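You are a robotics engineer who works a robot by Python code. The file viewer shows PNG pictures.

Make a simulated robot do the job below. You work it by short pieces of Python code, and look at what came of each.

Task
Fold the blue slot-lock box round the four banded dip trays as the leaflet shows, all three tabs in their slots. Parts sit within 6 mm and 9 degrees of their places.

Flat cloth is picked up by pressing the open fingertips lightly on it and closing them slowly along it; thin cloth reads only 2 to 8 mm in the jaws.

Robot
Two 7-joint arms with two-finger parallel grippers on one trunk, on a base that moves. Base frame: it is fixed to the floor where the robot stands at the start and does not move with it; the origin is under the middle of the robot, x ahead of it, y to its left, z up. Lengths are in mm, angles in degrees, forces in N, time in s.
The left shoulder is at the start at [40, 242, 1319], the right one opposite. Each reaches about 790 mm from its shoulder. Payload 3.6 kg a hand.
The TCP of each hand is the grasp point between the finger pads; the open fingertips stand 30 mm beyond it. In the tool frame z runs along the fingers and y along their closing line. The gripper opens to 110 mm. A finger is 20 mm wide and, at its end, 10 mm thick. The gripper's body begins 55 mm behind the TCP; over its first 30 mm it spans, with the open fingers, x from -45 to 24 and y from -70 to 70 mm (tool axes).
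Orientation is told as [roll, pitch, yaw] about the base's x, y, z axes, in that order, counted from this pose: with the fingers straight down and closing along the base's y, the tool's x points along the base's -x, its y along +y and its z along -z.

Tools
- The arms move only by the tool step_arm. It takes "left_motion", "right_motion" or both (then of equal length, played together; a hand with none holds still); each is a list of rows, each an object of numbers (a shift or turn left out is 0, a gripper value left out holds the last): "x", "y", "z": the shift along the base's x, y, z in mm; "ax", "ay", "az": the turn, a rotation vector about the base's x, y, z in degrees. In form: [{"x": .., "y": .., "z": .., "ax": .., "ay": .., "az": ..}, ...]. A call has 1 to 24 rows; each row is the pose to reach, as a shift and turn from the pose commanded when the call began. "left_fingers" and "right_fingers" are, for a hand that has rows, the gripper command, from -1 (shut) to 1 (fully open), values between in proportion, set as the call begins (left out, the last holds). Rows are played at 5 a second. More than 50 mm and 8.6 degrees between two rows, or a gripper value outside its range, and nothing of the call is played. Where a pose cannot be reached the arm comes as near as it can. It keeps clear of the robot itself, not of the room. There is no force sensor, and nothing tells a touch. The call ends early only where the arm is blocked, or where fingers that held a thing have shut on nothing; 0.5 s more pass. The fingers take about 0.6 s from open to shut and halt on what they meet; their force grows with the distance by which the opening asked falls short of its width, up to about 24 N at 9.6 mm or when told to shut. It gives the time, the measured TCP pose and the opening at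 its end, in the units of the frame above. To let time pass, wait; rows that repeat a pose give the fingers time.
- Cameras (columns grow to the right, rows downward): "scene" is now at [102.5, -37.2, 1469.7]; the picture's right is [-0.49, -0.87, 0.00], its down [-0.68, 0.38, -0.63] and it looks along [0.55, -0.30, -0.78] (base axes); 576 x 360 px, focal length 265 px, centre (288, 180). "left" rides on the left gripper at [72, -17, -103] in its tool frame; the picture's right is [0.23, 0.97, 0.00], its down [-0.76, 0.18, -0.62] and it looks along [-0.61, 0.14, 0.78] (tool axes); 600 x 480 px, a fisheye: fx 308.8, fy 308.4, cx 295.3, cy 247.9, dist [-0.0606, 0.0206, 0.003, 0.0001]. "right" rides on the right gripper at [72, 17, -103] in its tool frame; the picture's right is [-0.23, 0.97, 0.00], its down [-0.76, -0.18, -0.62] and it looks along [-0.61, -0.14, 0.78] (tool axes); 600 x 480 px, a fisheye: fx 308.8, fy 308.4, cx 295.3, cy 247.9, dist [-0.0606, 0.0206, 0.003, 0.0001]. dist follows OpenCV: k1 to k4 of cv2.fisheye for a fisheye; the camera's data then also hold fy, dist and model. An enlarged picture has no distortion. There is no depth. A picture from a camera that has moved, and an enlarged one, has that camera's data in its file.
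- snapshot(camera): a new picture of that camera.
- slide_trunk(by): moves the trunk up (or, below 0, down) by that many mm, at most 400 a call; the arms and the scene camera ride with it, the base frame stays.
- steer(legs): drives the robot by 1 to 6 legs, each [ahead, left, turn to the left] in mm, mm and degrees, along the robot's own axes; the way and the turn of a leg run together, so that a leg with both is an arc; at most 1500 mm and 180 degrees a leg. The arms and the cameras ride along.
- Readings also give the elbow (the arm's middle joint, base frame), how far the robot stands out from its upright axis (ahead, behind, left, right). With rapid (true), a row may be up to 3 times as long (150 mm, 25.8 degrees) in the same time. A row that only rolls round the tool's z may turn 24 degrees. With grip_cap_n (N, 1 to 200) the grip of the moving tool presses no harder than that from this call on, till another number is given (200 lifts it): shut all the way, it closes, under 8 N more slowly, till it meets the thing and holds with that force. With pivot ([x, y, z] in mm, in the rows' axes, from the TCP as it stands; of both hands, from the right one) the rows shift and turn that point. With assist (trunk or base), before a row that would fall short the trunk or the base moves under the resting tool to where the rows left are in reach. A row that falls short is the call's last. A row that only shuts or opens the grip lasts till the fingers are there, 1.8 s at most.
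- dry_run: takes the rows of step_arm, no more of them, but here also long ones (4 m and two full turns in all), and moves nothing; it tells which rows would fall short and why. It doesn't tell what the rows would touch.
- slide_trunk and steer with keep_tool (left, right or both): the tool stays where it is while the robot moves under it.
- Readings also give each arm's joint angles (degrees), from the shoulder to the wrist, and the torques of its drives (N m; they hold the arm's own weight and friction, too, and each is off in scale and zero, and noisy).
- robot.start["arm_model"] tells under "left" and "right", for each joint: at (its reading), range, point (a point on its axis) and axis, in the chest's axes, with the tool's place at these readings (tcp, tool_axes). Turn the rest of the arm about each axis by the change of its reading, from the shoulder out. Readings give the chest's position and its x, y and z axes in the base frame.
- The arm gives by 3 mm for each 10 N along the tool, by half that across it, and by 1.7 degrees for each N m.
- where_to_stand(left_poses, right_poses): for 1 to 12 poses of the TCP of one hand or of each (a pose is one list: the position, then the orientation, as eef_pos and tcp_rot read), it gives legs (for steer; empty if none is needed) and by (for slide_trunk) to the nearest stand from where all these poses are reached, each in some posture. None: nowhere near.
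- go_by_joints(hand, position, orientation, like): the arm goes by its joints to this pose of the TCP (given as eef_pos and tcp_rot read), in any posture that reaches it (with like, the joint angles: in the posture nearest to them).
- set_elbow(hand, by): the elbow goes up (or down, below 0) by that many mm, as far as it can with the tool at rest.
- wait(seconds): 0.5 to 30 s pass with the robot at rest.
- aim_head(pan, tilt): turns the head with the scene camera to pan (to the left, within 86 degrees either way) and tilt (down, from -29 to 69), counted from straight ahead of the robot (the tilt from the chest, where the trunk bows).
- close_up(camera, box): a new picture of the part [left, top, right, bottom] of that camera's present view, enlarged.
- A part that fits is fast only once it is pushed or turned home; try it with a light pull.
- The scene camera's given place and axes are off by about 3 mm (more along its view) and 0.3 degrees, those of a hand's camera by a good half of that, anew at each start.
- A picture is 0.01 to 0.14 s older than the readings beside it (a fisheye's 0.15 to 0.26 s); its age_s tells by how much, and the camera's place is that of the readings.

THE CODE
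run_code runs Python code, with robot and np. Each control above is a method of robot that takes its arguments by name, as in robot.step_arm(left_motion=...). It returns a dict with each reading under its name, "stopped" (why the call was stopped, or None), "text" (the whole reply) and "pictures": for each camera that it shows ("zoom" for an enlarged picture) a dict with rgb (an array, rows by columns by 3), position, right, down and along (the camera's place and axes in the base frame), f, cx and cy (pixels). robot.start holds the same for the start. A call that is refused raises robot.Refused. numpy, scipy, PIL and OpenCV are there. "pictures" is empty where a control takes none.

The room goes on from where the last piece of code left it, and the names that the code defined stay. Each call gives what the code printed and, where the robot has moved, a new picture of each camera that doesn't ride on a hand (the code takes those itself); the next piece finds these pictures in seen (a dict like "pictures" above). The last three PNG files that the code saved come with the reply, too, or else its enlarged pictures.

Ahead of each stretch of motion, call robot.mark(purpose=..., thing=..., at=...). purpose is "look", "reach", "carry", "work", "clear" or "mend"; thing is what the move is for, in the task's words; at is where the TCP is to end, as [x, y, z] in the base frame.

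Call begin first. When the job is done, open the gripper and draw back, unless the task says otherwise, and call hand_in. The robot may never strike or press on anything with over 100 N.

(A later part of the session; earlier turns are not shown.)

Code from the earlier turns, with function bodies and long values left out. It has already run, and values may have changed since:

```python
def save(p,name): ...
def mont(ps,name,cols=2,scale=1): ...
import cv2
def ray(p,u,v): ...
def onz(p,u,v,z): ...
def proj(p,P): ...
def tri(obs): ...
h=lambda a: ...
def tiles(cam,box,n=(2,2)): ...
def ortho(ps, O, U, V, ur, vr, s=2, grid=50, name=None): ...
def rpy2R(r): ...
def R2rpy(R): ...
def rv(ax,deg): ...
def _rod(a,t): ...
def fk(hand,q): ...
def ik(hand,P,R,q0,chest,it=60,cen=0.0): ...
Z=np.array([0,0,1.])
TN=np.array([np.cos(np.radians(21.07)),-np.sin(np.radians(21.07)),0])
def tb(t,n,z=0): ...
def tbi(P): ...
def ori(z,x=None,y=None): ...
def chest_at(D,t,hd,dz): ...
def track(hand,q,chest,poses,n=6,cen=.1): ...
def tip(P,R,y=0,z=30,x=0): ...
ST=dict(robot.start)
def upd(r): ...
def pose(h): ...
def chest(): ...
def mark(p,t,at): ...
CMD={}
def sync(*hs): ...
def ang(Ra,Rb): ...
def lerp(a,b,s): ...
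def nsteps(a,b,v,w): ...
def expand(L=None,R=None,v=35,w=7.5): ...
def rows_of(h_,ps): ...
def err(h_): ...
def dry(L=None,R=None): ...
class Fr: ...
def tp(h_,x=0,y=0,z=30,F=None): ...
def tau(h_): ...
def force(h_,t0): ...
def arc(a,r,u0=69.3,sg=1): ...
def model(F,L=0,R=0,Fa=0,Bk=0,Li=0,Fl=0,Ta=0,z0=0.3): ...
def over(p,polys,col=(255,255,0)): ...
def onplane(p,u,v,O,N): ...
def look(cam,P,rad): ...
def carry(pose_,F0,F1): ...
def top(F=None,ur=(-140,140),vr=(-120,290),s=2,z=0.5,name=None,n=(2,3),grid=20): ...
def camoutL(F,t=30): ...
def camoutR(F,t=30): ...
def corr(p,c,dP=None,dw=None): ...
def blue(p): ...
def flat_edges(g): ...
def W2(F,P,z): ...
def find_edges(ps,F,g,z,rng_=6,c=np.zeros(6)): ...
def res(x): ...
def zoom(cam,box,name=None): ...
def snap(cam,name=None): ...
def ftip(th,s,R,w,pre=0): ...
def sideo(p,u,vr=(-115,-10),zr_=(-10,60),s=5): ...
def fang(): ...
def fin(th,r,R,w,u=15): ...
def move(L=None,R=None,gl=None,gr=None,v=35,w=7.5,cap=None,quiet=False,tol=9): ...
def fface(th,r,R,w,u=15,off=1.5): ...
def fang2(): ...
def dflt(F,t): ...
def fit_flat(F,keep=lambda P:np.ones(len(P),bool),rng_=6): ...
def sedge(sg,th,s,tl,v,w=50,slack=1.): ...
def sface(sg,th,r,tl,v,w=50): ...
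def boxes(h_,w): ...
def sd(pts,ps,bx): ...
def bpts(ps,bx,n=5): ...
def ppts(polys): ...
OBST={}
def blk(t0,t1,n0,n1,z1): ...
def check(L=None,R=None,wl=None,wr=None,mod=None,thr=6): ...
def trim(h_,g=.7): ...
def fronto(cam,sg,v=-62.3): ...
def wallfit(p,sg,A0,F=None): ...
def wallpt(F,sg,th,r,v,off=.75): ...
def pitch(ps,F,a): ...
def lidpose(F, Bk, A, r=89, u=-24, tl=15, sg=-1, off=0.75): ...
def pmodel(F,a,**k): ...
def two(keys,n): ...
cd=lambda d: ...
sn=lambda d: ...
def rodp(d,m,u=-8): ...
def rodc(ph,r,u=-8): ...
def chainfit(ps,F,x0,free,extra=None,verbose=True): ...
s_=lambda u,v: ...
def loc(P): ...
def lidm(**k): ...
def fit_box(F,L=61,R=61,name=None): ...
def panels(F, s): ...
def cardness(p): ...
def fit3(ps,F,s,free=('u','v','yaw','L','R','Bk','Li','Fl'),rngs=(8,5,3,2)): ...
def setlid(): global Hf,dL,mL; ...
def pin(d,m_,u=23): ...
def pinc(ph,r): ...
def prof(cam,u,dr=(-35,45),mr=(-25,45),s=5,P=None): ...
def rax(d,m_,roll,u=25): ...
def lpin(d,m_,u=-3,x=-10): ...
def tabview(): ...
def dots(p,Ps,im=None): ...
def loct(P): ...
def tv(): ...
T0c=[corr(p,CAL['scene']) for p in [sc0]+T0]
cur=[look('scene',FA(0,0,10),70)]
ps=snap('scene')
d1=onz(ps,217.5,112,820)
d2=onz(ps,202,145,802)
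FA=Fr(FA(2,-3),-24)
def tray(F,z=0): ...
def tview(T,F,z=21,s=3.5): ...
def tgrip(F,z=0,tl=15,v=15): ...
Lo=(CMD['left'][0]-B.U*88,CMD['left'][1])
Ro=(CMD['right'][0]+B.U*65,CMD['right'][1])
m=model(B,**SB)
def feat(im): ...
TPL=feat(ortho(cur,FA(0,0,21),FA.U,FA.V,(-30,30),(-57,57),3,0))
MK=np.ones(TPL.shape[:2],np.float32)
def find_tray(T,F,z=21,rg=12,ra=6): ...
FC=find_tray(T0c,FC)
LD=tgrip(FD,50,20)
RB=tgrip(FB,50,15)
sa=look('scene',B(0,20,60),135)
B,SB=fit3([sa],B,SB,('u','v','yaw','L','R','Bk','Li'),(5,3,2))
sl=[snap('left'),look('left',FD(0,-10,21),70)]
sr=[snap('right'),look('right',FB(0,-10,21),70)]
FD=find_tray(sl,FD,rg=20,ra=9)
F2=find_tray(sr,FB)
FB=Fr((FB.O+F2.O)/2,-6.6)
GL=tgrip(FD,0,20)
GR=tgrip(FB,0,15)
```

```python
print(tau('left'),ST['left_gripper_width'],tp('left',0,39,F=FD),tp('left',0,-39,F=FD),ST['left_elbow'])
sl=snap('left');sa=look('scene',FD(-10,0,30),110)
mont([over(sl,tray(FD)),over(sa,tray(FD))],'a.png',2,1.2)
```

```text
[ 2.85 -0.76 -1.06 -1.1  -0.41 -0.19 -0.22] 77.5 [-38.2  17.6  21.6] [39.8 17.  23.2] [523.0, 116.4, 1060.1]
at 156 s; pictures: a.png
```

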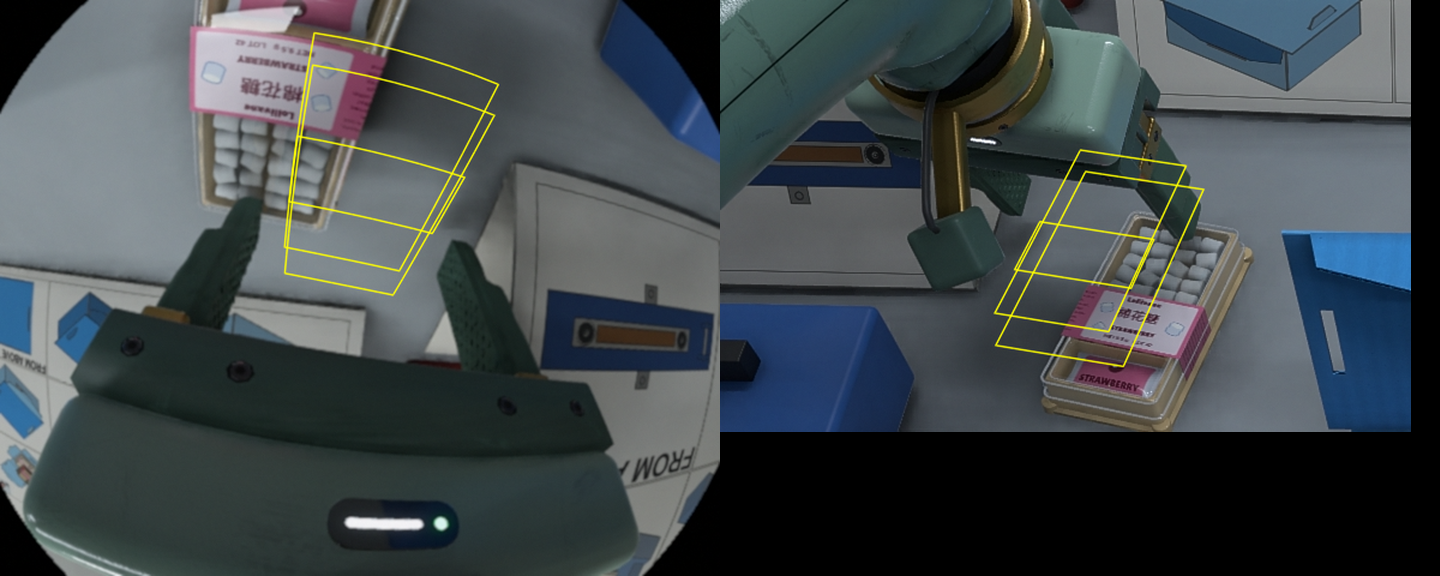

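```python
F0_=Fr(FD(42,-37),FD.yaw-2);FD2=find_tray([sa],F0_,rg=15,ra=7.5);print(FD.inv(FD2.O),FD2.yaw,FD2.c)
assert FD2.c>.55
mark('mend','banded dip tray that shifted',tgrip(FD2,24,20)[0])
move(L=[tgrip(FD,24,20),tgrip(FD2,24,18)],v=20,tol=12)
sl=[snap('left'),look('left',FD2(0,-10,21),70)];FD=find_tray(sl,FD2,rg=10,ra=4.5);print(FD2.inv(FD.O),FD.yaw,FD.c)
sr=[snap('right'),look('right',FB(0,-15,21),65)];F2=find_tray(sr,FB);print(FB.inv(F2.O),F2.yaw,F2.c)
mont([over(sl[0],tray(FD)),over(sr[0],tray(FB))],'a.png',2,.8)
```

```text
[ 38.44191997 -35.11259736   0.        ] -34.16311319359533 0.82
l [ 754.4 -110.7  861.9] err [-0.1  0.6 -1.6] [-0.1 -0.1 -0. ] w 77.7 q [58, 22, -52, 68, 71, -91, 46]
[ 6.74288751e-15 -2.33333333e+00  0.00000000e+00] -33.91311319359533 0.84
[-1.          0.66666667  0.        ] -7.1 0.9
at 157 s; pictures: scene, a.png
```

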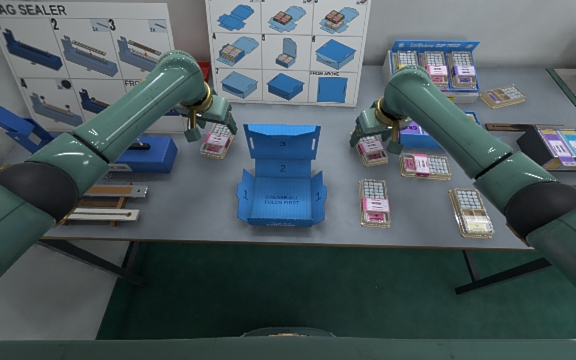

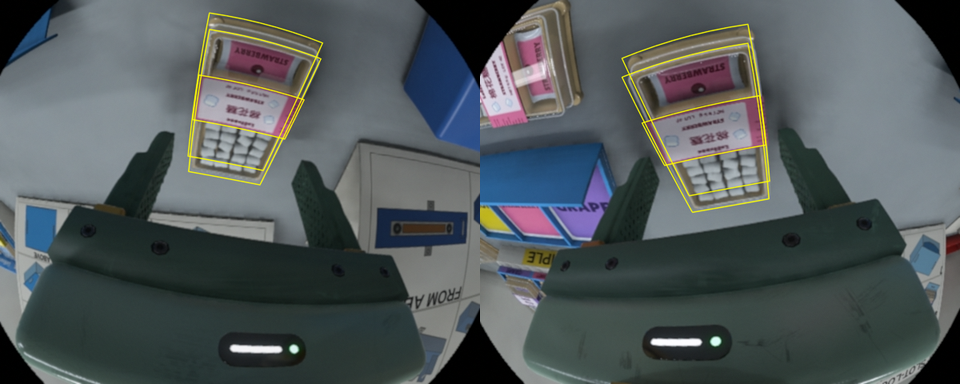

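```python
FD=Fr(FD(0,1),FD.yaw);CMD['left']=(CMD['left'][0]+[0,0,-.7],CMD['left'][1])
GL=tgrip(FD,0,16)
mark('reach','banded dip trays',GL[0])
move(GL,v=12)
move(GL,GR,gl=0,gr=0,cap=11)
def held(h_,Fg,z=0):
    P,R=pose(h_);T=[snap(h_),look(h_,Fg(0,-15,z+21),65)];F=find_tray(T,Fg,z=z+21,rg=6,ra=3)
    print(h_,'tray off',Fg.inv(F.O).round(1),round(F.yaw-Fg.yaw,2),F.c,'tip',tp(h_,F=F));return F,(P,R),T
hl=held('left',FD);hr=held('right',FB)
mont([over(hl[2][0],tray(hl[0])),over(hr[2][0],tray(hr[0]))],'a.png',2,.7)
```

```text
l [ 755.3 -111.3  839.4] err [ 1.1 -0.2 -0.4] [-0.  -0.4 -0.3] w 77.7 q [58, 20, -53, 63, 70, -89, 43]
l [ 755.4 -111.2  839.9] err [ 1.2 -0.1  0.1] [ 0.  -0.1  0. ] w 56.2 q [58, 20, -53, 63, 70, -89, 43]
r [ 600.6 -477.9  838.4] err [-1.3 -0.2 -1.6] [0.1 0.1 0.1] w 56.2 q [52, 24, -47, 71, 70, -95, 46]
left tray off [-0.   0.3  0. ] 0.0 0.85 tip [-0.6 15.8 11.1]
right tray off [2.  1.3 0. ] 0.0 0.9 tip [-1.7 12.3  9.4]
at 160 s; pictures: scene, a.png
```

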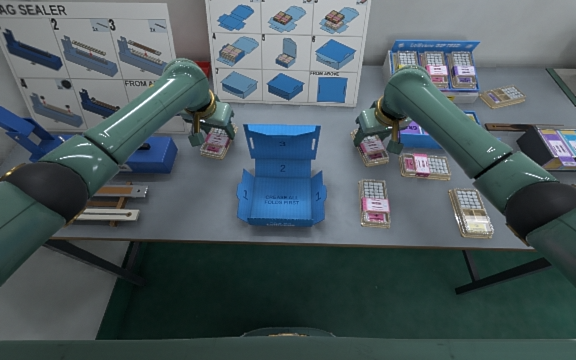

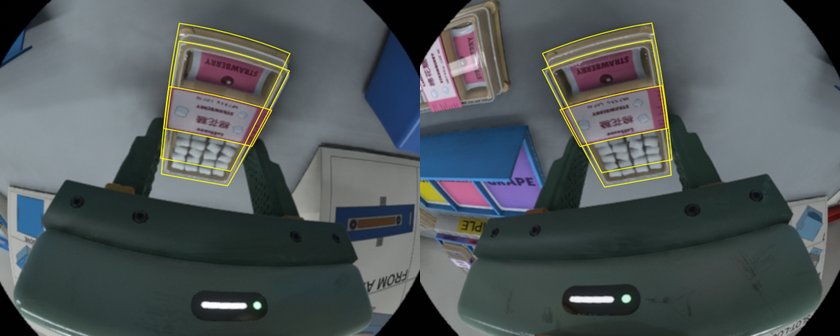

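```python
def tpose(Gp,Fg,u,v,z,yaw=0):
    # hand pose that puts the tray's underside centre at (u,v), z above the table
    return carry(Gp,Fg,Fr(B(u,v,-1+z),B.yaw+yaw))
def tcheck(h_,Gp,Fg,path):
    E=expand(**{'L' if h_=='left' else 'R':path},v=6,w=5)[h_];pp={**ppts(model(B,**SB)),**OBST};A=np.stack([Fg.U,Fg.V,Z],1);best={}
    for P,R in E:
        Q=R@Gp[1].T;ps_=(P+Q@(Fg.O-Gp[0]),Q@A)
        for k,pts in pp.items(): best[k]=min(best.get(k,99),round(float(sd(pts,ps_,[((-32,-60,0),(32,60,4)),((-29,-56,0),(29,56,21))])),1))
    print('tray:',{k:v for k,v in best.items() if v<12})
for k in('D','Bt'): OBST.pop(k,None)
print(B.inv(FD.O),B.inv(FB.O))
Ls=[(GL[0]+Z*20,GL[1]),tpose(GL,FD,-160,70,56,-6),tpose(GL,FD,-125,15,60,-2),tpose(GL,FD,-70,4,60),tpose(GL,FD,-36,4,50)]
m=model(B,**SB);check(Ls,mod=m,thr=12);tcheck('left',GL,FD,Ls)
fin_=[tpose(GL,FD,-35,1.5,10),tpose(GL,FD,-35,0,1.5)];check(Ls+fin_,mod=m,thr=12);tcheck('left',GL,FD,Ls+fin_)
```

```text
[-174.71494302  176.18469996   -1.        ] [225.40948923 164.66374294  -1.        ]
clear
tray: {'L': 9.7, 'F': 10.0}
l.f+-base 8.5@1.00; l.f+-L 1.3@1.00; l.f+-table 9.7@1.00; l.f--base 8.6@1.00; l.f--table 9.7@1.00
tray: {'base': 0.2, 'L': 2.3, 'F': 2.7, 'B': 2.7}
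at 160 s; pictures: none, as the robot has not moved
```

```python
mark('carry','first banded dip tray into the box',fin_[-1][0])
move(Ls+[tpose(GL,FD,-35.5,4,22)],v=[20,40,40,35,25,15])
def boxfit(cams=('scene',),free=('u','v','yaw','L','R','Bk','Li'),show=None):
    ps=[look('scene',B(0,20,55),130) if c=='scene' else snap(c) for c in cams];F,s=fit3(ps,B,SB,free,(5,3,2));return F,s,ps
def tray_in(h_,u,v,z):
    Fg=Fr(B(u,v,-1),B.yaw);T=[snap(h_),look(h_,Fg(0,-15,z+21),65 if h_!='scene' else 75)];F=find_tray(T,Fg,z=z+21,rg=8,ra=3)
    print(h_,'sees tray at',B.inv(F.O)[:2].round(1),round(F.yaw-B.yaw,2),F.c);return F,T
Fs_,_,ps=boxfit();Fh,_,ph=boxfit(('left',),('u','v','yaw','Fa','L'));Ft,T=tray_in('left',-35.5,4,22)
mont([over(ps[0],model(Fs_,**SB)+tray(Ft,22)),over(ph[0],model(Fh,**SB)[:4]+tray(Ft,22))],'a.png',2,.9)
```

```text
l [ 544.1 -174.7  861.6] err [-0.2  3.4 -0.2] [-0.1  0.  -0.2] w 56.1 q [50, 19, -68, 104, 73, -119, 108]
fit {'u': 0.7, 'v': -0.2, 'yaw': 0.1, 'L': -1.0, 'R': 1.1, 'Bk': -4.8, 'Li': 4.4} [146] 0.17 -> [  6.7 101.1] -20.8 {'L': 58.3, 'R': 59.0, 'Fa': 86.5, 'Bk': 32.4, 'Li': 62.1, 'Fl': 91.0, 'Ta': 90.0}
fit {'u': -2.5, 'v': -1.8, 'yaw': -0.7, 'Fa': 1.0, 'L': 10.2} [83] 0.29 -> [ 3.6 99.5] -21.7 {'L': 69.5, 'R': 58.0, 'Fa': 87.4, 'Bk': 37.2, 'Li': 57.7, 'Fl': 91.0, 'Ta': 90.0}
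left sees tray at [-36.8   2.7] 0.0 0.72
at 163 s; pictures: scene, a.png
```

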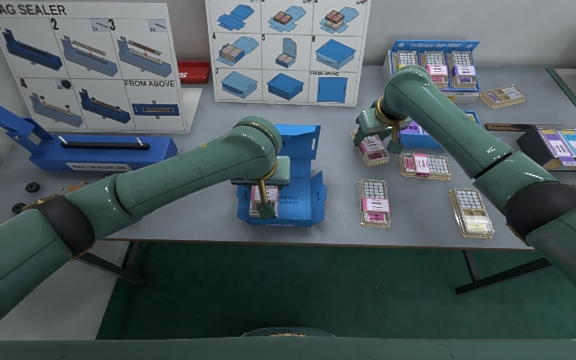

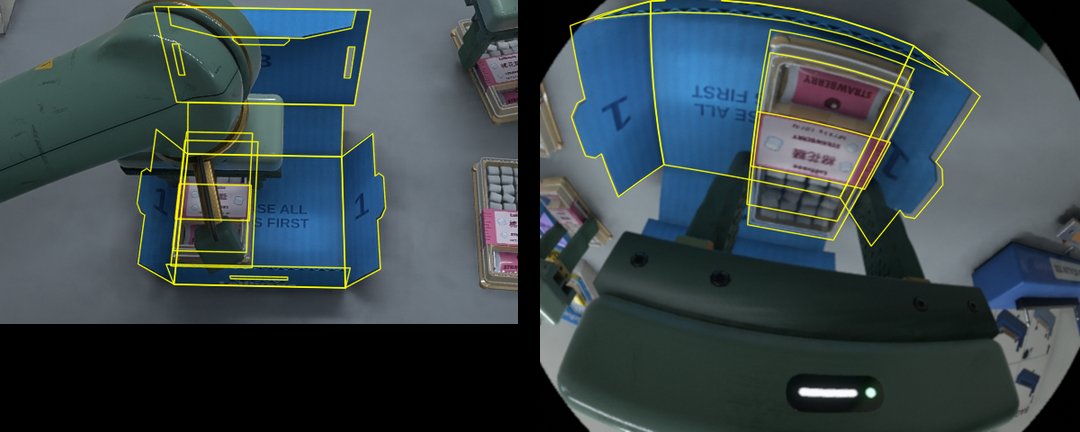

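```python
def droop(T,F,z,vg=15):
    best=[]
    for a in np.arange(-4,30,2.):
        V2=rv(F.U,a)@F.V;N2=rv(F.U,a)@Z;O=F(0,vg,z+16)-V2*vg+N2*5
        im=feat(ortho(T,O,F.U,V2,(-38,38),(-65,65),3,0));c=np.nan_to_num(cv2.matchTemplate(im,TPL,cv2.TM_CCOEFF_NORMED,mask=np.dstack([MK,MK])),posinf=0,neginf=0);j,i=np.unravel_index(c.argmax(),c.shape);best.append((round(float(c.max()),2),float(a),round(i/3-8,1),round(8-j/3,1)))
    return max(best)
print(droop(T,Fr(B(-35.5,4,-1),B.yaw),22))
mont([look('scene',B(-35,-25,25),50),T[1]],'a.png',2,.8)
```

```text
(0.72, 0.0, np.float64(-1.3), np.float64(-1.3))
at 163 s; pictures: a.png
```

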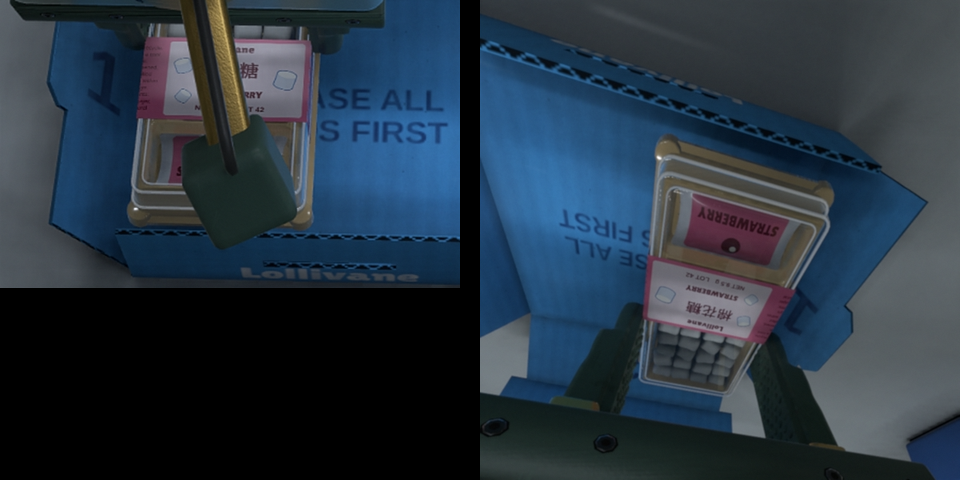

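```python
Ft,_=tray_in('scene',-35.5,4,22)
du=float(np.clip(np.mean([B.inv(Ft.O)[0]-.7 if Ft.c>.4 else -36.5,-36.8])+35.5,-2.5,2.5));print(du)
fin_=[tpose(GL,FD,-35.3-du,2,9),tpose(GL,FD,-35.3-du,1,1.2)]
move(fin_,v=8)
mark('clear','first banded dip tray',fin_[-1][0]+Z*60)
move(fin_[-1],gl=60)
Lpark=tip(B(-215,-20,120),dflt(B,-25))
move([(fin_[-1][0]+Z*22,fin_[-1][1]),(fin_[-1][0]+Z*58-B.U*8,fin_[-1][1]),Lpark],v=[15,35,42],quiet=True)
B,SB,ps=boxfit();F1,_=tray_in('scene',-35,0,1.5)
mont([over(look('scene',B(0,0,10),70),model(B,**SB)[:6]+tray(F1,1.5))],'a.png',1,1.2)
```

```text
scene sees tray at [-37.2   4.3] 0.25 0.54
-1.8333333333333286
l [ 541.2 -178.7  841.3] err [0.4 0.3 0.3] [-0.1 -0.2 -0.2] w 56.1 q [49, 18, -69, 102, 69, -115, 106]
l [ 540.5 -180.1  842.4] err [-0.3 -1.1  1.4] [ 0.1 -0.  -0.1] w 60.0 q [49, 18, -69, 102, 69, -115, 106]
fit {'u': -6.2, 'v': -1.0, 'yaw': -0.8, 'L': -5.4, 'R': 4.7, 'Bk': -66.9, 'Li': 44.3} [132] 0.5 -> [ -0.2 100.2] -21.8 {'L': 53.9, 'R': 62.7, 'Fa': 86.5, 'Bk': -29.7, 'Li': 101.9, 'Fl': 91.0, 'Ta': 90.0}
scene sees tray at [-26.    1.8] -0.25 0.7
at 167 s; pictures: scene, a.png
```

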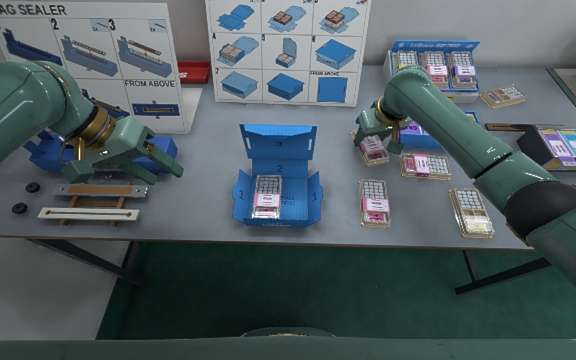

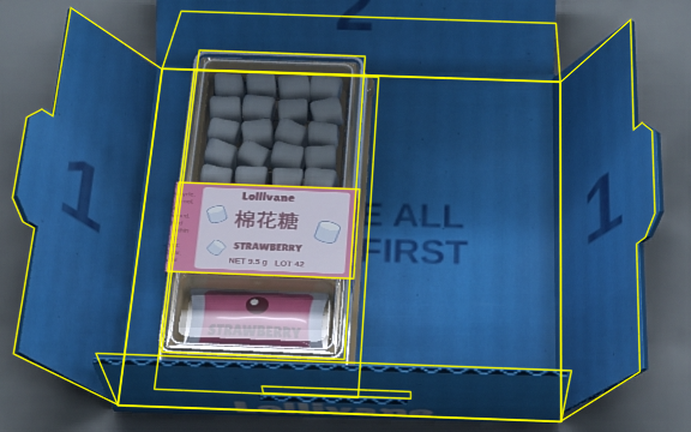

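```python
SB=dict(L=59,R=58.5,Fa=86.5,Bk=37.2,Li=57.7,Fl=91,Ta=90);Bold=Fr(tb(6.1,101.3),-21.0)
def boxfit(F0=None,free=('u','v','yaw','L','R','Li')):
    F0=F0 or B;p=look('scene',F0(0,20,55),130);F,s=fit3([p],F0,SB,('u','v','yaw'),(10,6,3));F,s=fit3([p],F,SB,free,(3,2));return F,s,[p]
B,SB,ps=boxfit(Fr(Bold(-8,0),-21));F1,_=tray_in('scene',-27,0,1.5);print(Bold.inv(F1.O))
mont([over(ps[0],model(B,**SB)+tray(F1,1.5)),over(look('scene',B(0,0,10),70),model(B,**SB)[:6]+tray(F1,1.5))],'a.png',2,1)
```

```text
fit {'u': -0.1, 'v': -0.9, 'yaw': -0.2} [199] 0.23 -> [ -2.  100.4] -21.2 {'L': 59.0, 'R': 58.5, 'Fa': 86.5, 'Bk': 37.2, 'Li': 57.7, 'Fl': 91.0, 'Ta': 90.0}
fit {'u': -0.0, 'v': 0.1, 'yaw': -0.0, 'L': -1.8, 'R': -0.6, 'Li': -0.0} [206] 0.19 -> [ -2.  100.5] -21.2 {'L': 57.2, 'R': 57.9, 'Fa': 86.5, 'Bk': 37.2, 'Li': 57.7, 'Fl': 91.0, 'Ta': 90.0}
scene sees tray at [-24.3   1.9] -0.75 0.69
[-32.4111616    1.22865063  -1.        ]
at 167 s; pictures: a.png
```

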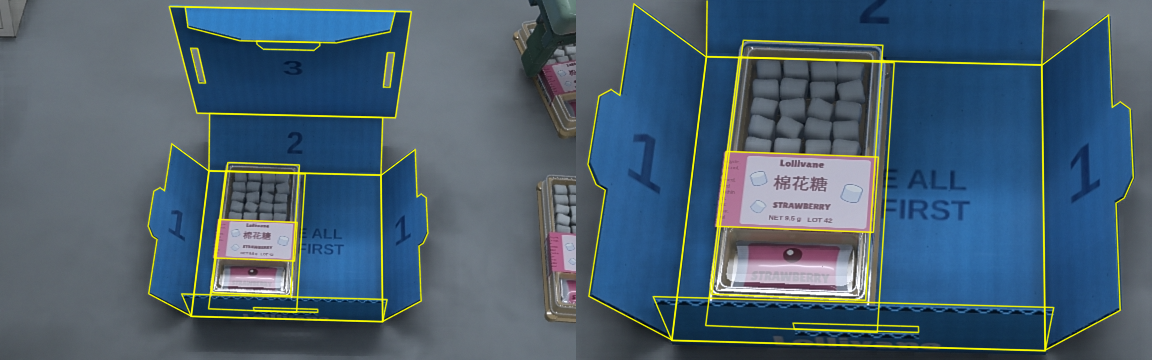

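```python
Rq=dflt(B,-4)
sq=lambda z:tip(B(8.3,1,z),Rq,y=-55)
m=model(B,**SB);check([sq(70),sq(14)],wl=110,mod=m,thr=10)
mark('mend','first banded dip tray to its place',sq(14)[0])
move([sq(72),sq(36)],gl=110,v=[42,20])
Fq,T=tray_in('left',-24.3,1.9,1.5);print(tp('left',0,-55))
mont([over(T[0],m[:4]+tray(F1,1.5))],'a.png',1,.8)
```

```text
l.f+-L 2.3@0.83; l.f+-table 6.6@1.00
l [ 542.5 -154.9  862.3] err [ 0.2 -0.3 -0.8] [ 0.4  0.1 -0.3] w 109.6 q [54, 22, -65, 99, 93, -119, 103]
left sees tray at [-23.4  -1.8] -2.0 0.52
[ 8.4  0.9 34.9]
at 169 s; pictures: scene, a.png
```

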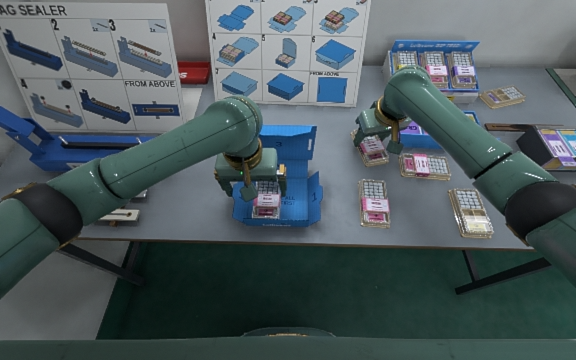

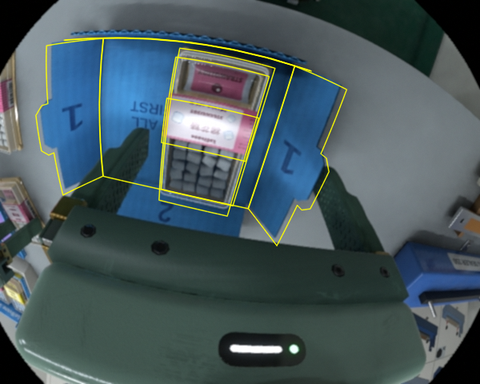

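```python
F_,s_2,ps=boxfit(free=('u','v','yaw','R'));tray_in('scene',-24.3,1.9,1.5)
Tl_=[snap('left')]+tiles('left',[40,20,450,310],(2,2))
mont([ortho(Tl_,B(0,0,.5),B.U,B.V,(-110,110),(-80,80),3,10),over(look('scene',B(0,0,10),70),model(F_,**SB)[:6])],'a.png',2,1)
```

```text
fit {'u': -0.0, 'v': -0.2, 'yaw': 0.1} [145] 0.2 -> [ -2.1 100.2] -21.2 {'L': 57.2, 'R': 57.9, 'Fa': 86.5, 'Bk': 37.2, 'Li': 57.7, 'Fl': 91.0, 'Ta': 90.0}
fit {'u': 0.1, 'v': 0.0, 'yaw': 0.0, 'R': 0.2} [147] 0.2 -> [ -2.  100.3] -21.1 {'L': 57.2, 'R': 58.1, 'Fa': 86.5, 'Bk': 37.2, 'Li': 57.7, 'Fl': 91.0, 'Ta': 90.0}
scene sees tray at [-24.3   1.9] -0.75 0.61
at 169 s; pictures: a.png
```

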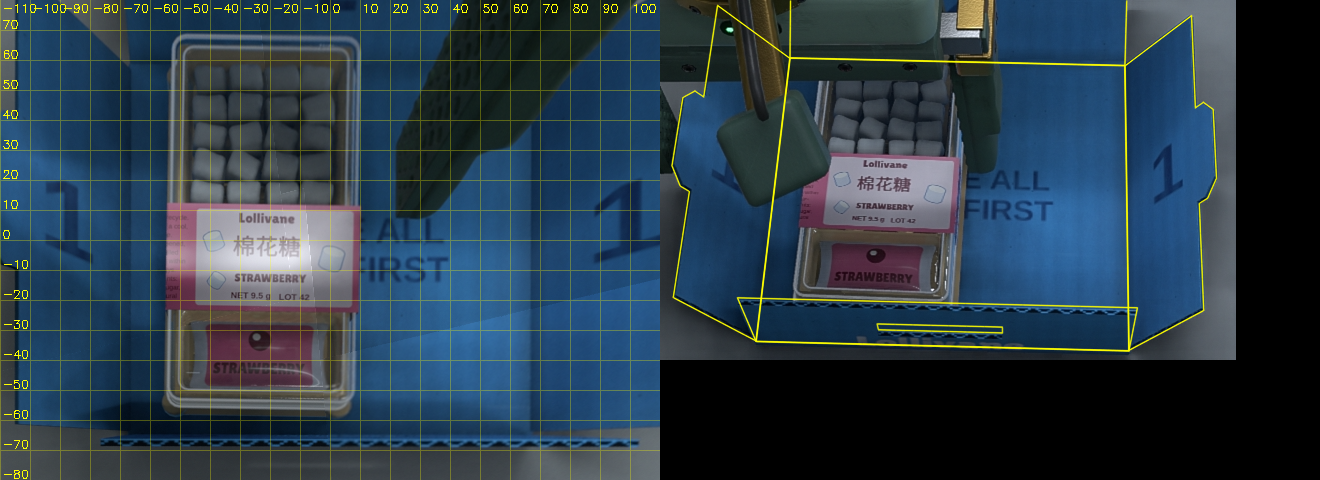

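```python
move([sq(14)],v=12,quiet=True)
move([sq(14)]*3,gl=86,cap=7)
F_,s_2,ps=boxfit(Fr(B(7,0),B.yaw),free=('u','v','yaw','R','L'));B=F_;F1,_=tray_in('scene',-32,1.9,1.5)
mont([over(look('scene',B(0,0,10),70),model(F_,**s_2)[:6]+tray(F1,1.5)),snap('left')],'a.png',2,.9)
```

```text
l [ 543.3 -154.6  841.6] err [1.  0.  0.5] [ 0.2 -0.2 -0.3] w 85.5 q [50, 21, -64, 97, 89, -117, 100]
fit {'u': -2.8, 'v': -0.3, 'yaw': -0.0} [144] 0.2 -> [  2.2 100.2] -21.3 {'L': 57.2, 'R': 57.9, 'Fa': 86.5, 'Bk': 37.2, 'Li': 57.7, 'Fl': 91.0, 'Ta': 90.0}
fit {'u': 0.1, 'v': -0.0, 'yaw': 0.0, 'R': 0.7, 'L': 2.9} [141] 0.17 -> [  2.3 100.2] -21.2 {'L': 60.2, 'R': 58.6, 'Fa': 86.5, 'Bk': 37.2, 'Li': 57.7, 'Fl': 91.0, 'Ta': 90.0}
scene sees tray at [-37.3   2.6] -0.5 0.32
at 172 s; pictures: scene, a.png
```

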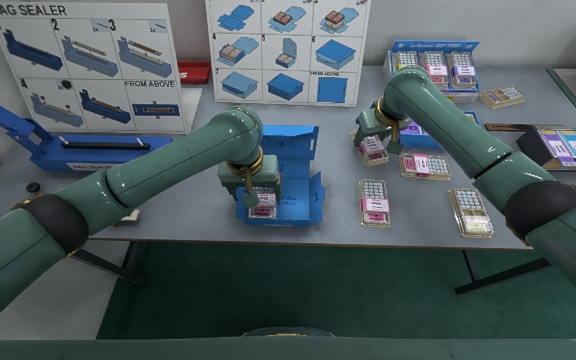

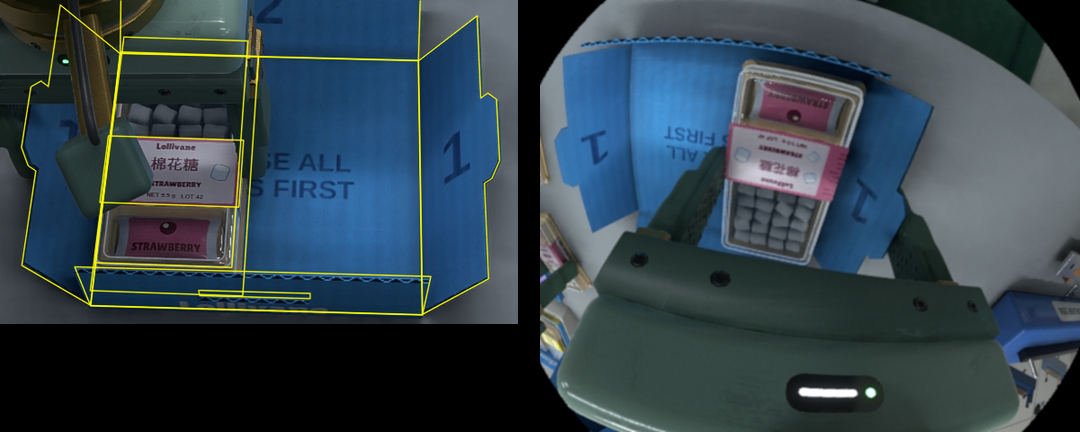

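```python
Rwl=dflt(B,-32);GwL=tip(wallpt(B,-1,58,30,0),Rwl)
c0=CMD['left'];L1=[(c0[0]+Z*24-B.U*2,c0[1]),tip(wallpt(B,-1,58,38,0),dflt(B,-14))]
Fg2=FB
R1=[(GR[0]+Z*20,GR[1]),tpose(GR,Fg2,170,75,56,7)];R2=[tpose(GR,Fg2,128,15,60,2)];R3=[tpose(GR,Fg2,70,4,60),tpose(GR,Fg2,36,4,50),tpose(GR,Fg2,34.5,3.5,27)]
m=model(B,**SB);check(L1,R1+R2+R3,wl=94,mod=m,thr=8);tcheck('right',GR,Fg2,R1+R2+R3)
mark('carry','second banded dip tray into the box',tpose(GR,Fg2,34,1,1.2)[0])
move(L1,R1,gl=94,cap=11,v=[20,35],quiet=True)
move([GwL],R2,gl=24,v=30,quiet=True)
move(GwL,gl=0,cap=24)
move(R=R3,v=[35,25,15])
F_,s_2,ps=boxfit(free=('u','v','yaw'));B=F_
Ft,T=tray_in('right',34.5,3.5,27);tray_in('right',-37,2.6,1.5);tray_in('scene',34.5,3.5,27);tray_in('scene',-37,2.6,1.5)
mont([over(look('scene',B(0,0,10),70),model(B,**SB)[:6]),T[0]],'a.png',2,.9)
```

```text
l.f+-L 1.5@0.02; r.f--grape 15.7@0.02
tray: {'R': 10.6, 'F': 7.8}
l [ 558.7 -108.2  852.9] err [0.2 1.  0.9] [ 0.1 -0.1 -0.1] w 1.3 q [36, 34, -43, 102, 96, -93, 68]
r [ 518.2 -238.5  867.1] err [-1.2  1.1  0.1] [ 0.1 -0.   0.1] w 56.2 q [47, 11, -64, 100, 73, -127, 113]
fit {'u': -0.9, 'v': 0.4, 'yaw': -0.2} [114] 0.27 -> [  1.4 100.6] -21.5 {'L': 57.2, 'R': 57.9, 'Fa': 86.5, 'Bk': 37.2, 'Li': 57.7, 'Fl': 91.0, 'Ta': 90.0}
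fit {'u': -0.0, 'v': 0.0, 'yaw': -0.0} [124] 0.25 -> [  1.4 100.6] -21.5 {'L': 57.2, 'R': 57.9, 'Fa': 86.5, 'Bk': 37.2, 'Li': 57.7, 'Fl': 91.0, 'Ta': 90.0}
right sees tray at [36.8  6.2] 0.25 0.8
right sees tray at [-35.    2.9] -0.25 0.7
scene sees tray at [35.8  4.5] 0.75 0.53
scene sees tray at [-36.7   2.3] 0.25 0.63
at 177 s; pictures: scene, a.png
```

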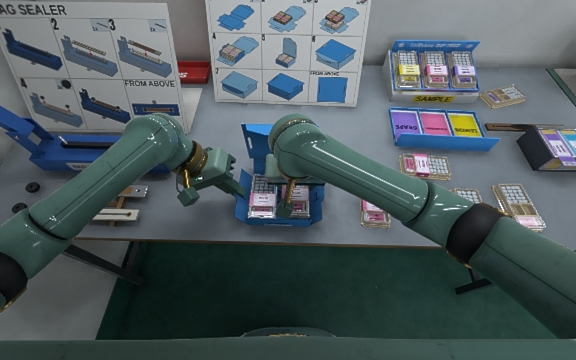

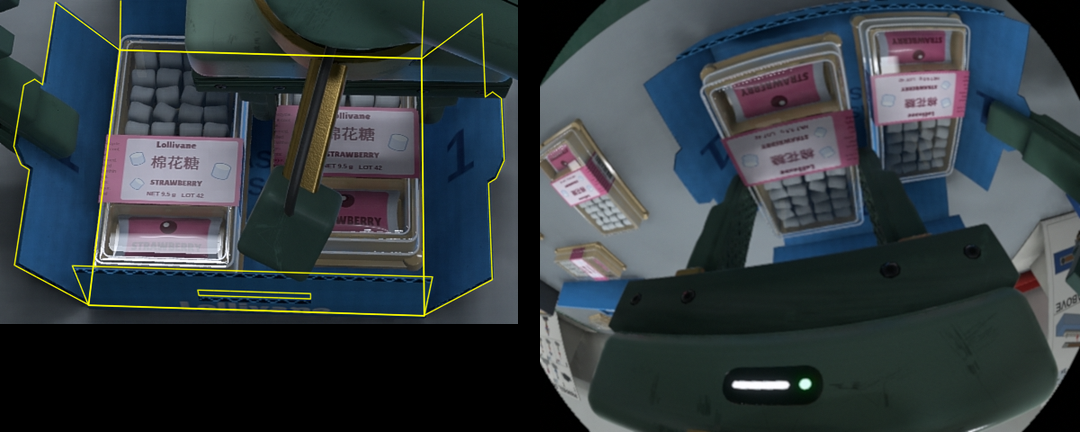

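```python
def rel(h_,u,v,z,yaw=0): return (CMD[h_][0]+B.U*u+B.V*v+Z*z,rv(Z,yaw)@CMD[h_][1])
move(R=[rel('right',-1.8,-1.5,-9),rel('right',-2,-2.5,-17),rel('right',-2.2,-3,-22),rel('right',-2.2,-3,-25.3)],v=10);print(err('left'))
F_,s_2,ps=boxfit(free=('u','v','yaw','R'));Ft,T=tray_in('right',34,1.5,1.5);tray_in('scene',-37,2.6,1.5)
mont([over(look('scene',B(0,0,10),70),model(B,**SB)[:6]),T[0]],'a.png',2,.9)
```

```text
r [ 514.9 -236.2  841.4] err [-2.5  0.2 -0.3] [-0.  -0.   0.1] w 56.2 q [45, 11, -65, 98, 67, -122, 110]
(array([0.5, 1.1, 0.8]), array([ 0.1, -0.1, -0.1]))
fit {'u': -0.1, 'v': 0.3, 'yaw': 0.1} [136] 0.17 -> [  1.3 100.9] -21.4 {'L': 57.2, 'R': 57.9, 'Fa': 86.5, 'Bk': 37.2, 'Li': 57.7, 'Fl': 91.0, 'Ta': 90.0}
fit {'u': 0.1, 'v': 0.0, 'yaw': 0.1, 'R': 0.5} [146] 0.2 -> [  1.4 100.9] -21.3 {'L': 57.2, 'R': 58.4, 'Fa': 86.5, 'Bk': 37.2, 'Li': 57.7, 'Fl': 91.0, 'Ta': 90.0}
right sees tray at [34.7  3.5] 0.5 0.81
scene sees tray at [-37.    2.3] 0.25 0.61
at 179 s; pictures: scene, a.png
```

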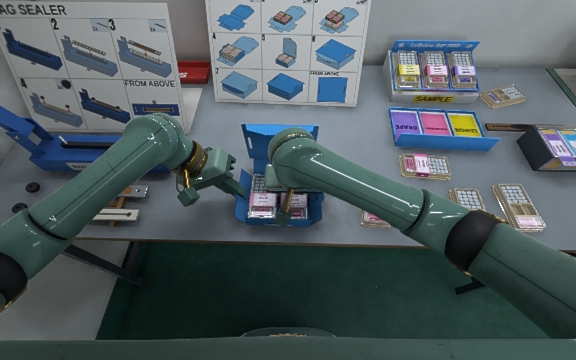

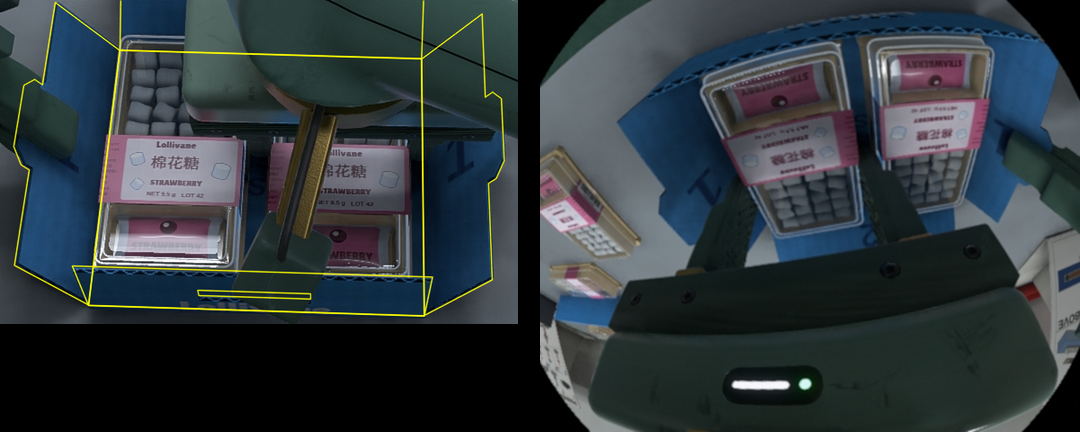

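```python
mark('clear','second banded dip tray',rel('right',0,0,60)[0])
move(R=CMD['right'],gr=59.6,quiet=True)
GC=tgrip(FC,1.5,10);H1=tgrip(FC,32,10)
Rs=[rel('right',0,0,22),rel('right',6,0,60)];mid=lerp(Rs[1],H1,.45);mid=(mid[0]+Z*22,mid[1])
OBST.pop('C',None);check(R=Rs+[mid,H1,GC],wr=78,mod=model(B,**SB)[:0]+[[B(0,0,-50)]*3]*3+model(B,**SB)[3:],thr=8)
print(dry(R=Rs+[mid,H1,GC]))
move(R=Rs,v=[15,35],quiet=True)
mark('reach','third banded dip tray',GC[0])
move(R=[mid,H1],gr=78,v=42,w=8.3)
F_,s_2,ps=boxfit(free=('u','v','yaw','R'));B=F_;F2,_=tray_in('scene',34,1.5,1.5);F1,_=tray_in('scene',-37,2.6,1.5)
sr=[snap('right'),look('right',FC(0,-10,21),70)];Fx=find_tray(sr,FC);print(FC.inv(Fx.O),Fx.yaw-FC.yaw,Fx.c)
mont([over(look('scene',B(0,0,10),70),model(B,**SB)[:6]+tray(F1,1.5)[:2]+tray(F2,1.5)[:2]),over(sr[0],tray(Fx))],'a.png',2,.9)
```

```text
r.f+-grape 0.3@0.95
every row is in reach
r [ 480.9 -585.   872. ] err [-2.1 -0.7 -0.5] [ 0.3  0.1 -0.2] w 77.3 q [49, 38, -40, 82, 90, -128, 166]
fit {'u': -0.1, 'v': 0.2, 'yaw': 0.2} [164] 0.28 -> [  1.3 100.8] -21.2 {'L': 57.2, 'R': 57.9, 'Fa': 86.5, 'Bk': 37.2, 'Li': 57.7, 'Fl': 91.0, 'Ta': 90.0}
fit {'u': 0.0, 'v': 0.1, 'yaw': 0.0, 'R': -11.4} [175] 0.2 -> [  1.3 100.9] -21.2 {'L': 57.2, 'R': 46.5, 'Fa': 86.5, 'Bk': 37.2, 'Li': 57.7, 'Fl': 91.0, 'Ta': 90.0}
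scene sees tray at [34.  -0.2] 0.75 0.69
scene sees tray at [-37.    2.3] 0.0 0.68
[-1.  5.  0.] 0.0 0.9
at 184 s; pictures: scene, a.png
```

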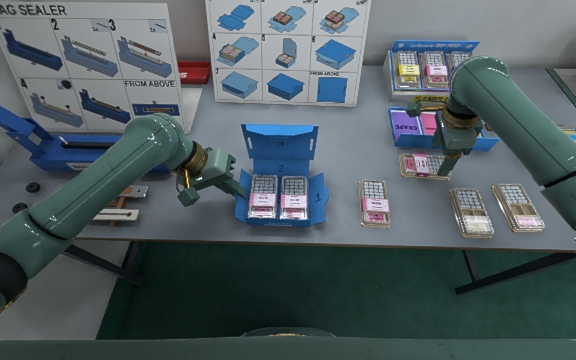

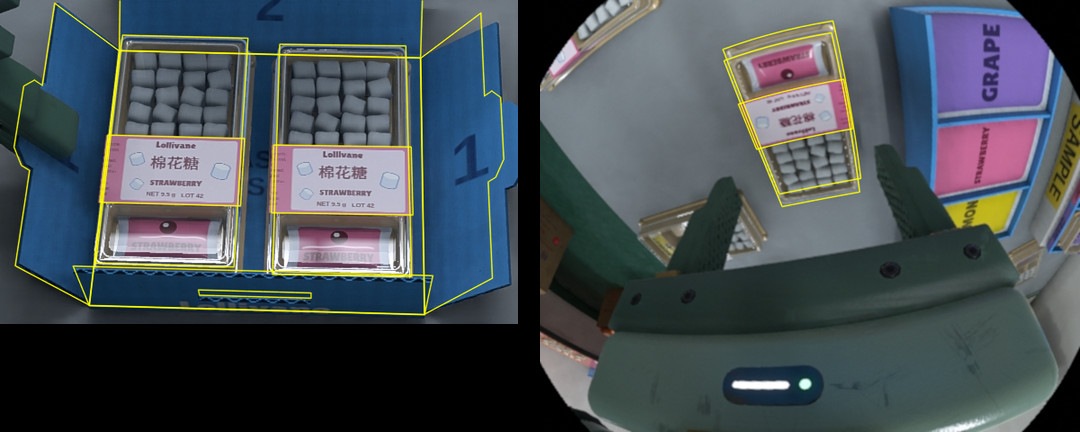

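```python
SB['R']=46.5;OBST['grape']=blk(300,550,266,420,55)
Fy=find_tray([look('scene',FC(0,0,10),70)],FC);print(FC.inv(Fy.O),Fy.c)
FC=Fr(FC(-.5,2.5),FC.yaw);GC=tgrip(FC,1.5,10);CMD['right']=(CMD['right'][0]+[-1.3,0,-.3],CMD['right'][1])
move(R=GC,v=12,quiet=True);move(R=GC,gr=0,cap=11)
hr=held('right',FC)
u2,v2=B.inv(F2.O)[:2];y2=F2.yaw-B.yaw
e_=tpose(GC,FC,u2+1,v2+5,58,y2);s0=(GC[0]+Z*58,GC[1])
Rs=[(GC[0]+Z*18,GC[1]),(GC[0]+Z*45-TN*8,GC[1])]+[(lerp(s0,e_,s)[0]-TN*25*np.sin(np.pi*s)+Z*8*np.sin(np.pi*s),lerp(s0,e_,min(1,s*1.25))[1]) for s in np.linspace(.1,1,10)]+[tpose(GC,FC,u2,v2+4,34,y2)]
m=model(B,**SB);check(R=Rs,mod=m,thr=12);tcheck('right',GC,FC,Rs)
```

```text
[ 9.74480306e-15 -3.33333333e-01  0.00000000e+00] 0.8
r [ 481.5 -586.3  840.5] err [-0.8  0.5 -1.5] [0.2 0.1 0.1] w 56.4 q [47, 36, -40, 77, 83, -122, 160]
right tray off [0.7 0.  0. ] 0.5 0.9 tip [ 0.5 14.9 10.9]
clear
tray: {'F': 8.1}
at 187 s; pictures: scene, 766_zoom.png, 773_zoom.png
```

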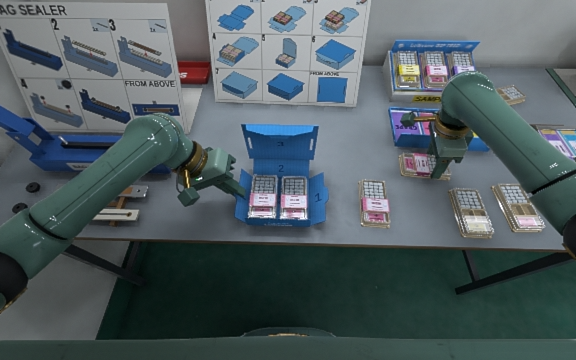

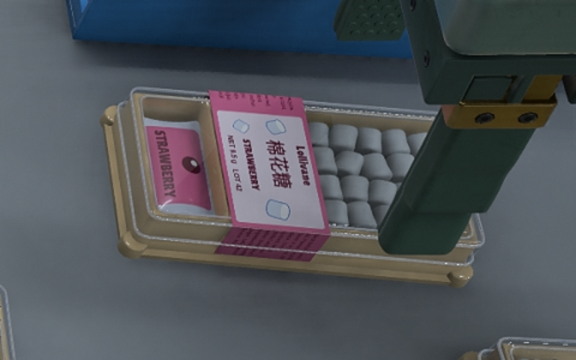

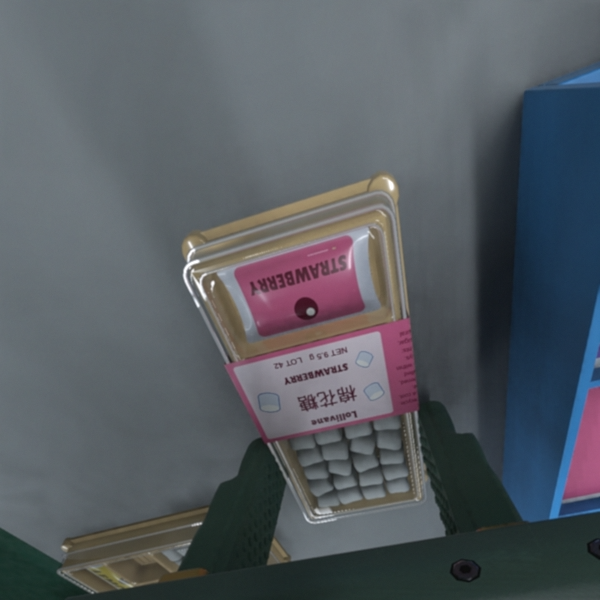

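```python
mark('carry','third banded dip tray onto the lower layer',tpose(GC,FC,u2,v2,22)[0])
move(R=Rs,v=[20,30]+[40]*10+[14],w=8.3)
Ft,T=tray_in('right',u2,v2+4,34);Fs3,_=tray_in('scene',u2,v2+4,34);tray_in('right',-37,2.3,1.5);print(tp('right'))
mont([over(look('scene',B(0,0,20),70),model(B,**SB)[:6]),T[0]],'a.png',2,.8)
```

```text
r [ 522.6 -237.8  875.8] err [-0.8  1.6 -0.2] [ 0.1 -0.1  0.2] w 56.4 q [46, 7, -57, 97, 79, -134, 112]
right sees tray at [33.7  2.2] 1.0 0.8
scene sees tray at [34.1  1.5] 1.75 0.28
right sees tray at [-34.    0.6] -0.5 0.63
[32.5 17.6 45.3]
at 191 s; pictures: scene, a.png
```

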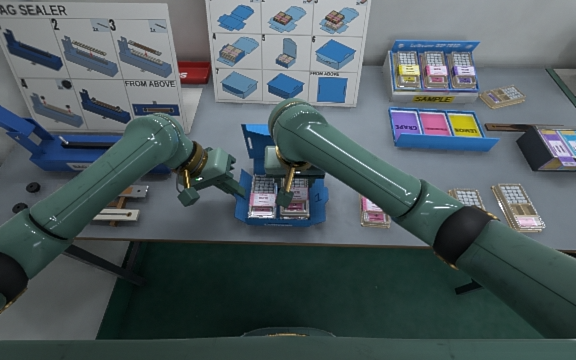

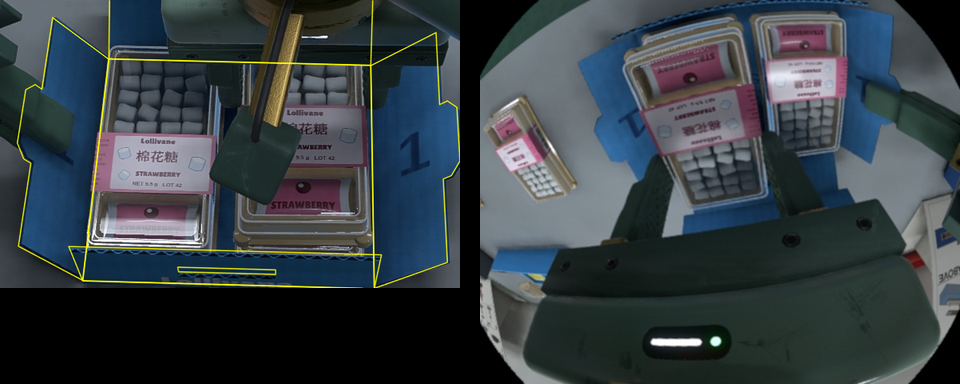

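```python
tr0=tau('right')
move(R=[rel('right',0,-1.7,-6),rel('right',0,-1.7,-10.5),rel('right',0,-1.7,-13.5)],v=8);print(force('right',tr0),tp('right'))
Ft,T=tray_in('right',u2,v2,21.5)
mont([look('scene',B(34,-35,25),35),T[1]],'a.png',2,.7)
```

```text
r [ 521.4 -237.6  864.4] err [-0.4  1.2  1.9] [-0.  -0.   0.3] w 56.4 q [45, 8, -58, 96, 76, -131, 110]
[-1.7  2.2 -3. ] [32.8 16.3 33.9]
right sees tray at [34.3 -0.2] 1.0 0.77
at 192 s; pictures: scene, a.png
```

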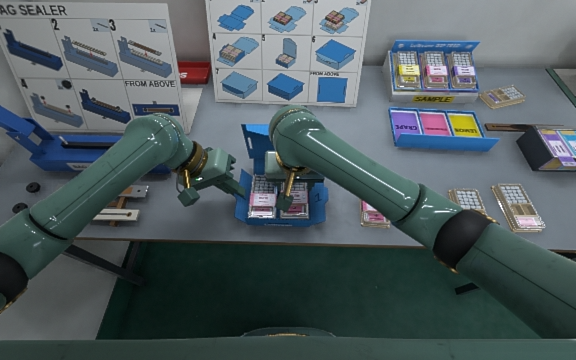

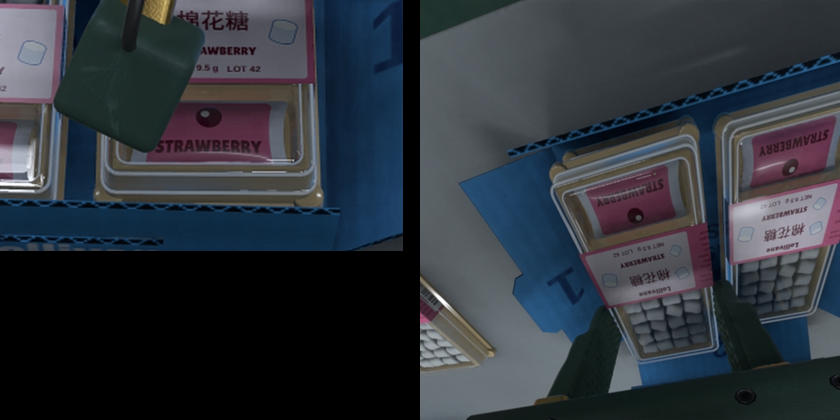

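```python
mark('clear','third banded dip tray',rel('right',0,0,45)[0])
move(CMD['left'],CMD['right'],gl=14,gr=62,quiet=True)
Lo=(CMD['left'][0]-CMD['left'][1][:,2]*42,CMD['left'][1])
move([lerp(CMD['left'],Lo,.5),Lo],[rel('right',0,0,18),rel('right',8,0,42)],v=[20,30],quiet=True)
GA=tgrip(FA,1.5,12);OBST.pop('A',None)
mark('reach','fourth banded dip tray',GA[0])
Lpark=tip(B(-175,-10,75),dflt(B,-45))
check(Lpark,mod=model(B,**SB))
move([lerp(Lo,Lpark,.7),Lpark],[tgrip(Fr(FA(-25,0),FA.yaw),58,12),tgrip(FA,26,12)],gr=78,v=[42,25])
F_,s_2,ps=boxfit(free=('u','v','yaw','R','L'));B=F_;SB=s_2;F3,_=tray_in('scene',34,0,22.3);F1,_=tray_in('scene',-37,2.6,1.5)
sr=[snap('right'),look('right',FA(0,-10,21),70)];Fx=find_tray(sr,FA);print(FA.inv(Fx.O),Fx.yaw-FA.yaw,Fx.c)
mont([over(look('scene',B(0,0,15),70),model(B,**SB)[:6]+tray(F1,1.5)[:2]+tray(F3,22.3)[:2]),over(sr[0],tray(Fx))],'a.png',2,.8)
```

```text
clear
l [585.  -16.3 897.7] err [0.5 0.  0.5] [ 0.1 -0.4 -0. ] w 14.3 q [28, 49, -30, 102, 119, -90, 50]
r [ 449.2 -407.9  866.3] err [-0.3  1.3 -0. ] [0.  0.3 0.1] w 78.1 q [32, 33, -41, 116, 79, -127, 97]
fit {'u': 0.3, 'v': 0.0, 'yaw': 0.2} [205] 0.31 -> [  1.7 100.9] -21.0 {'L': 57.2, 'R': 46.5, 'Fa': 86.5, 'Bk': 37.2, 'Li': 57.7, 'Fl': 91.0, 'Ta': 90.0}
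fit {'u': -0.6, 'v': 0.1, 'yaw': -0.3, 'R': -2.3, 'L': 1.2} [203] 0.19 -> [  1.1 101. ] -21.3 {'L': 58.5, 'R': 44.2, 'Fa': 86.5, 'Bk': 37.2, 'Li': 57.7, 'Fl': 91.0, 'Ta': 90.0}
scene sees tray at [34.  -0.7] 1.75 0.7
scene sees tray at [-36.7   1.9] 0.0 0.67
[ 3.95500105 -1.77080333  0.        ] -2.0 0.63
at 196 s; pictures: scene, a.png
```

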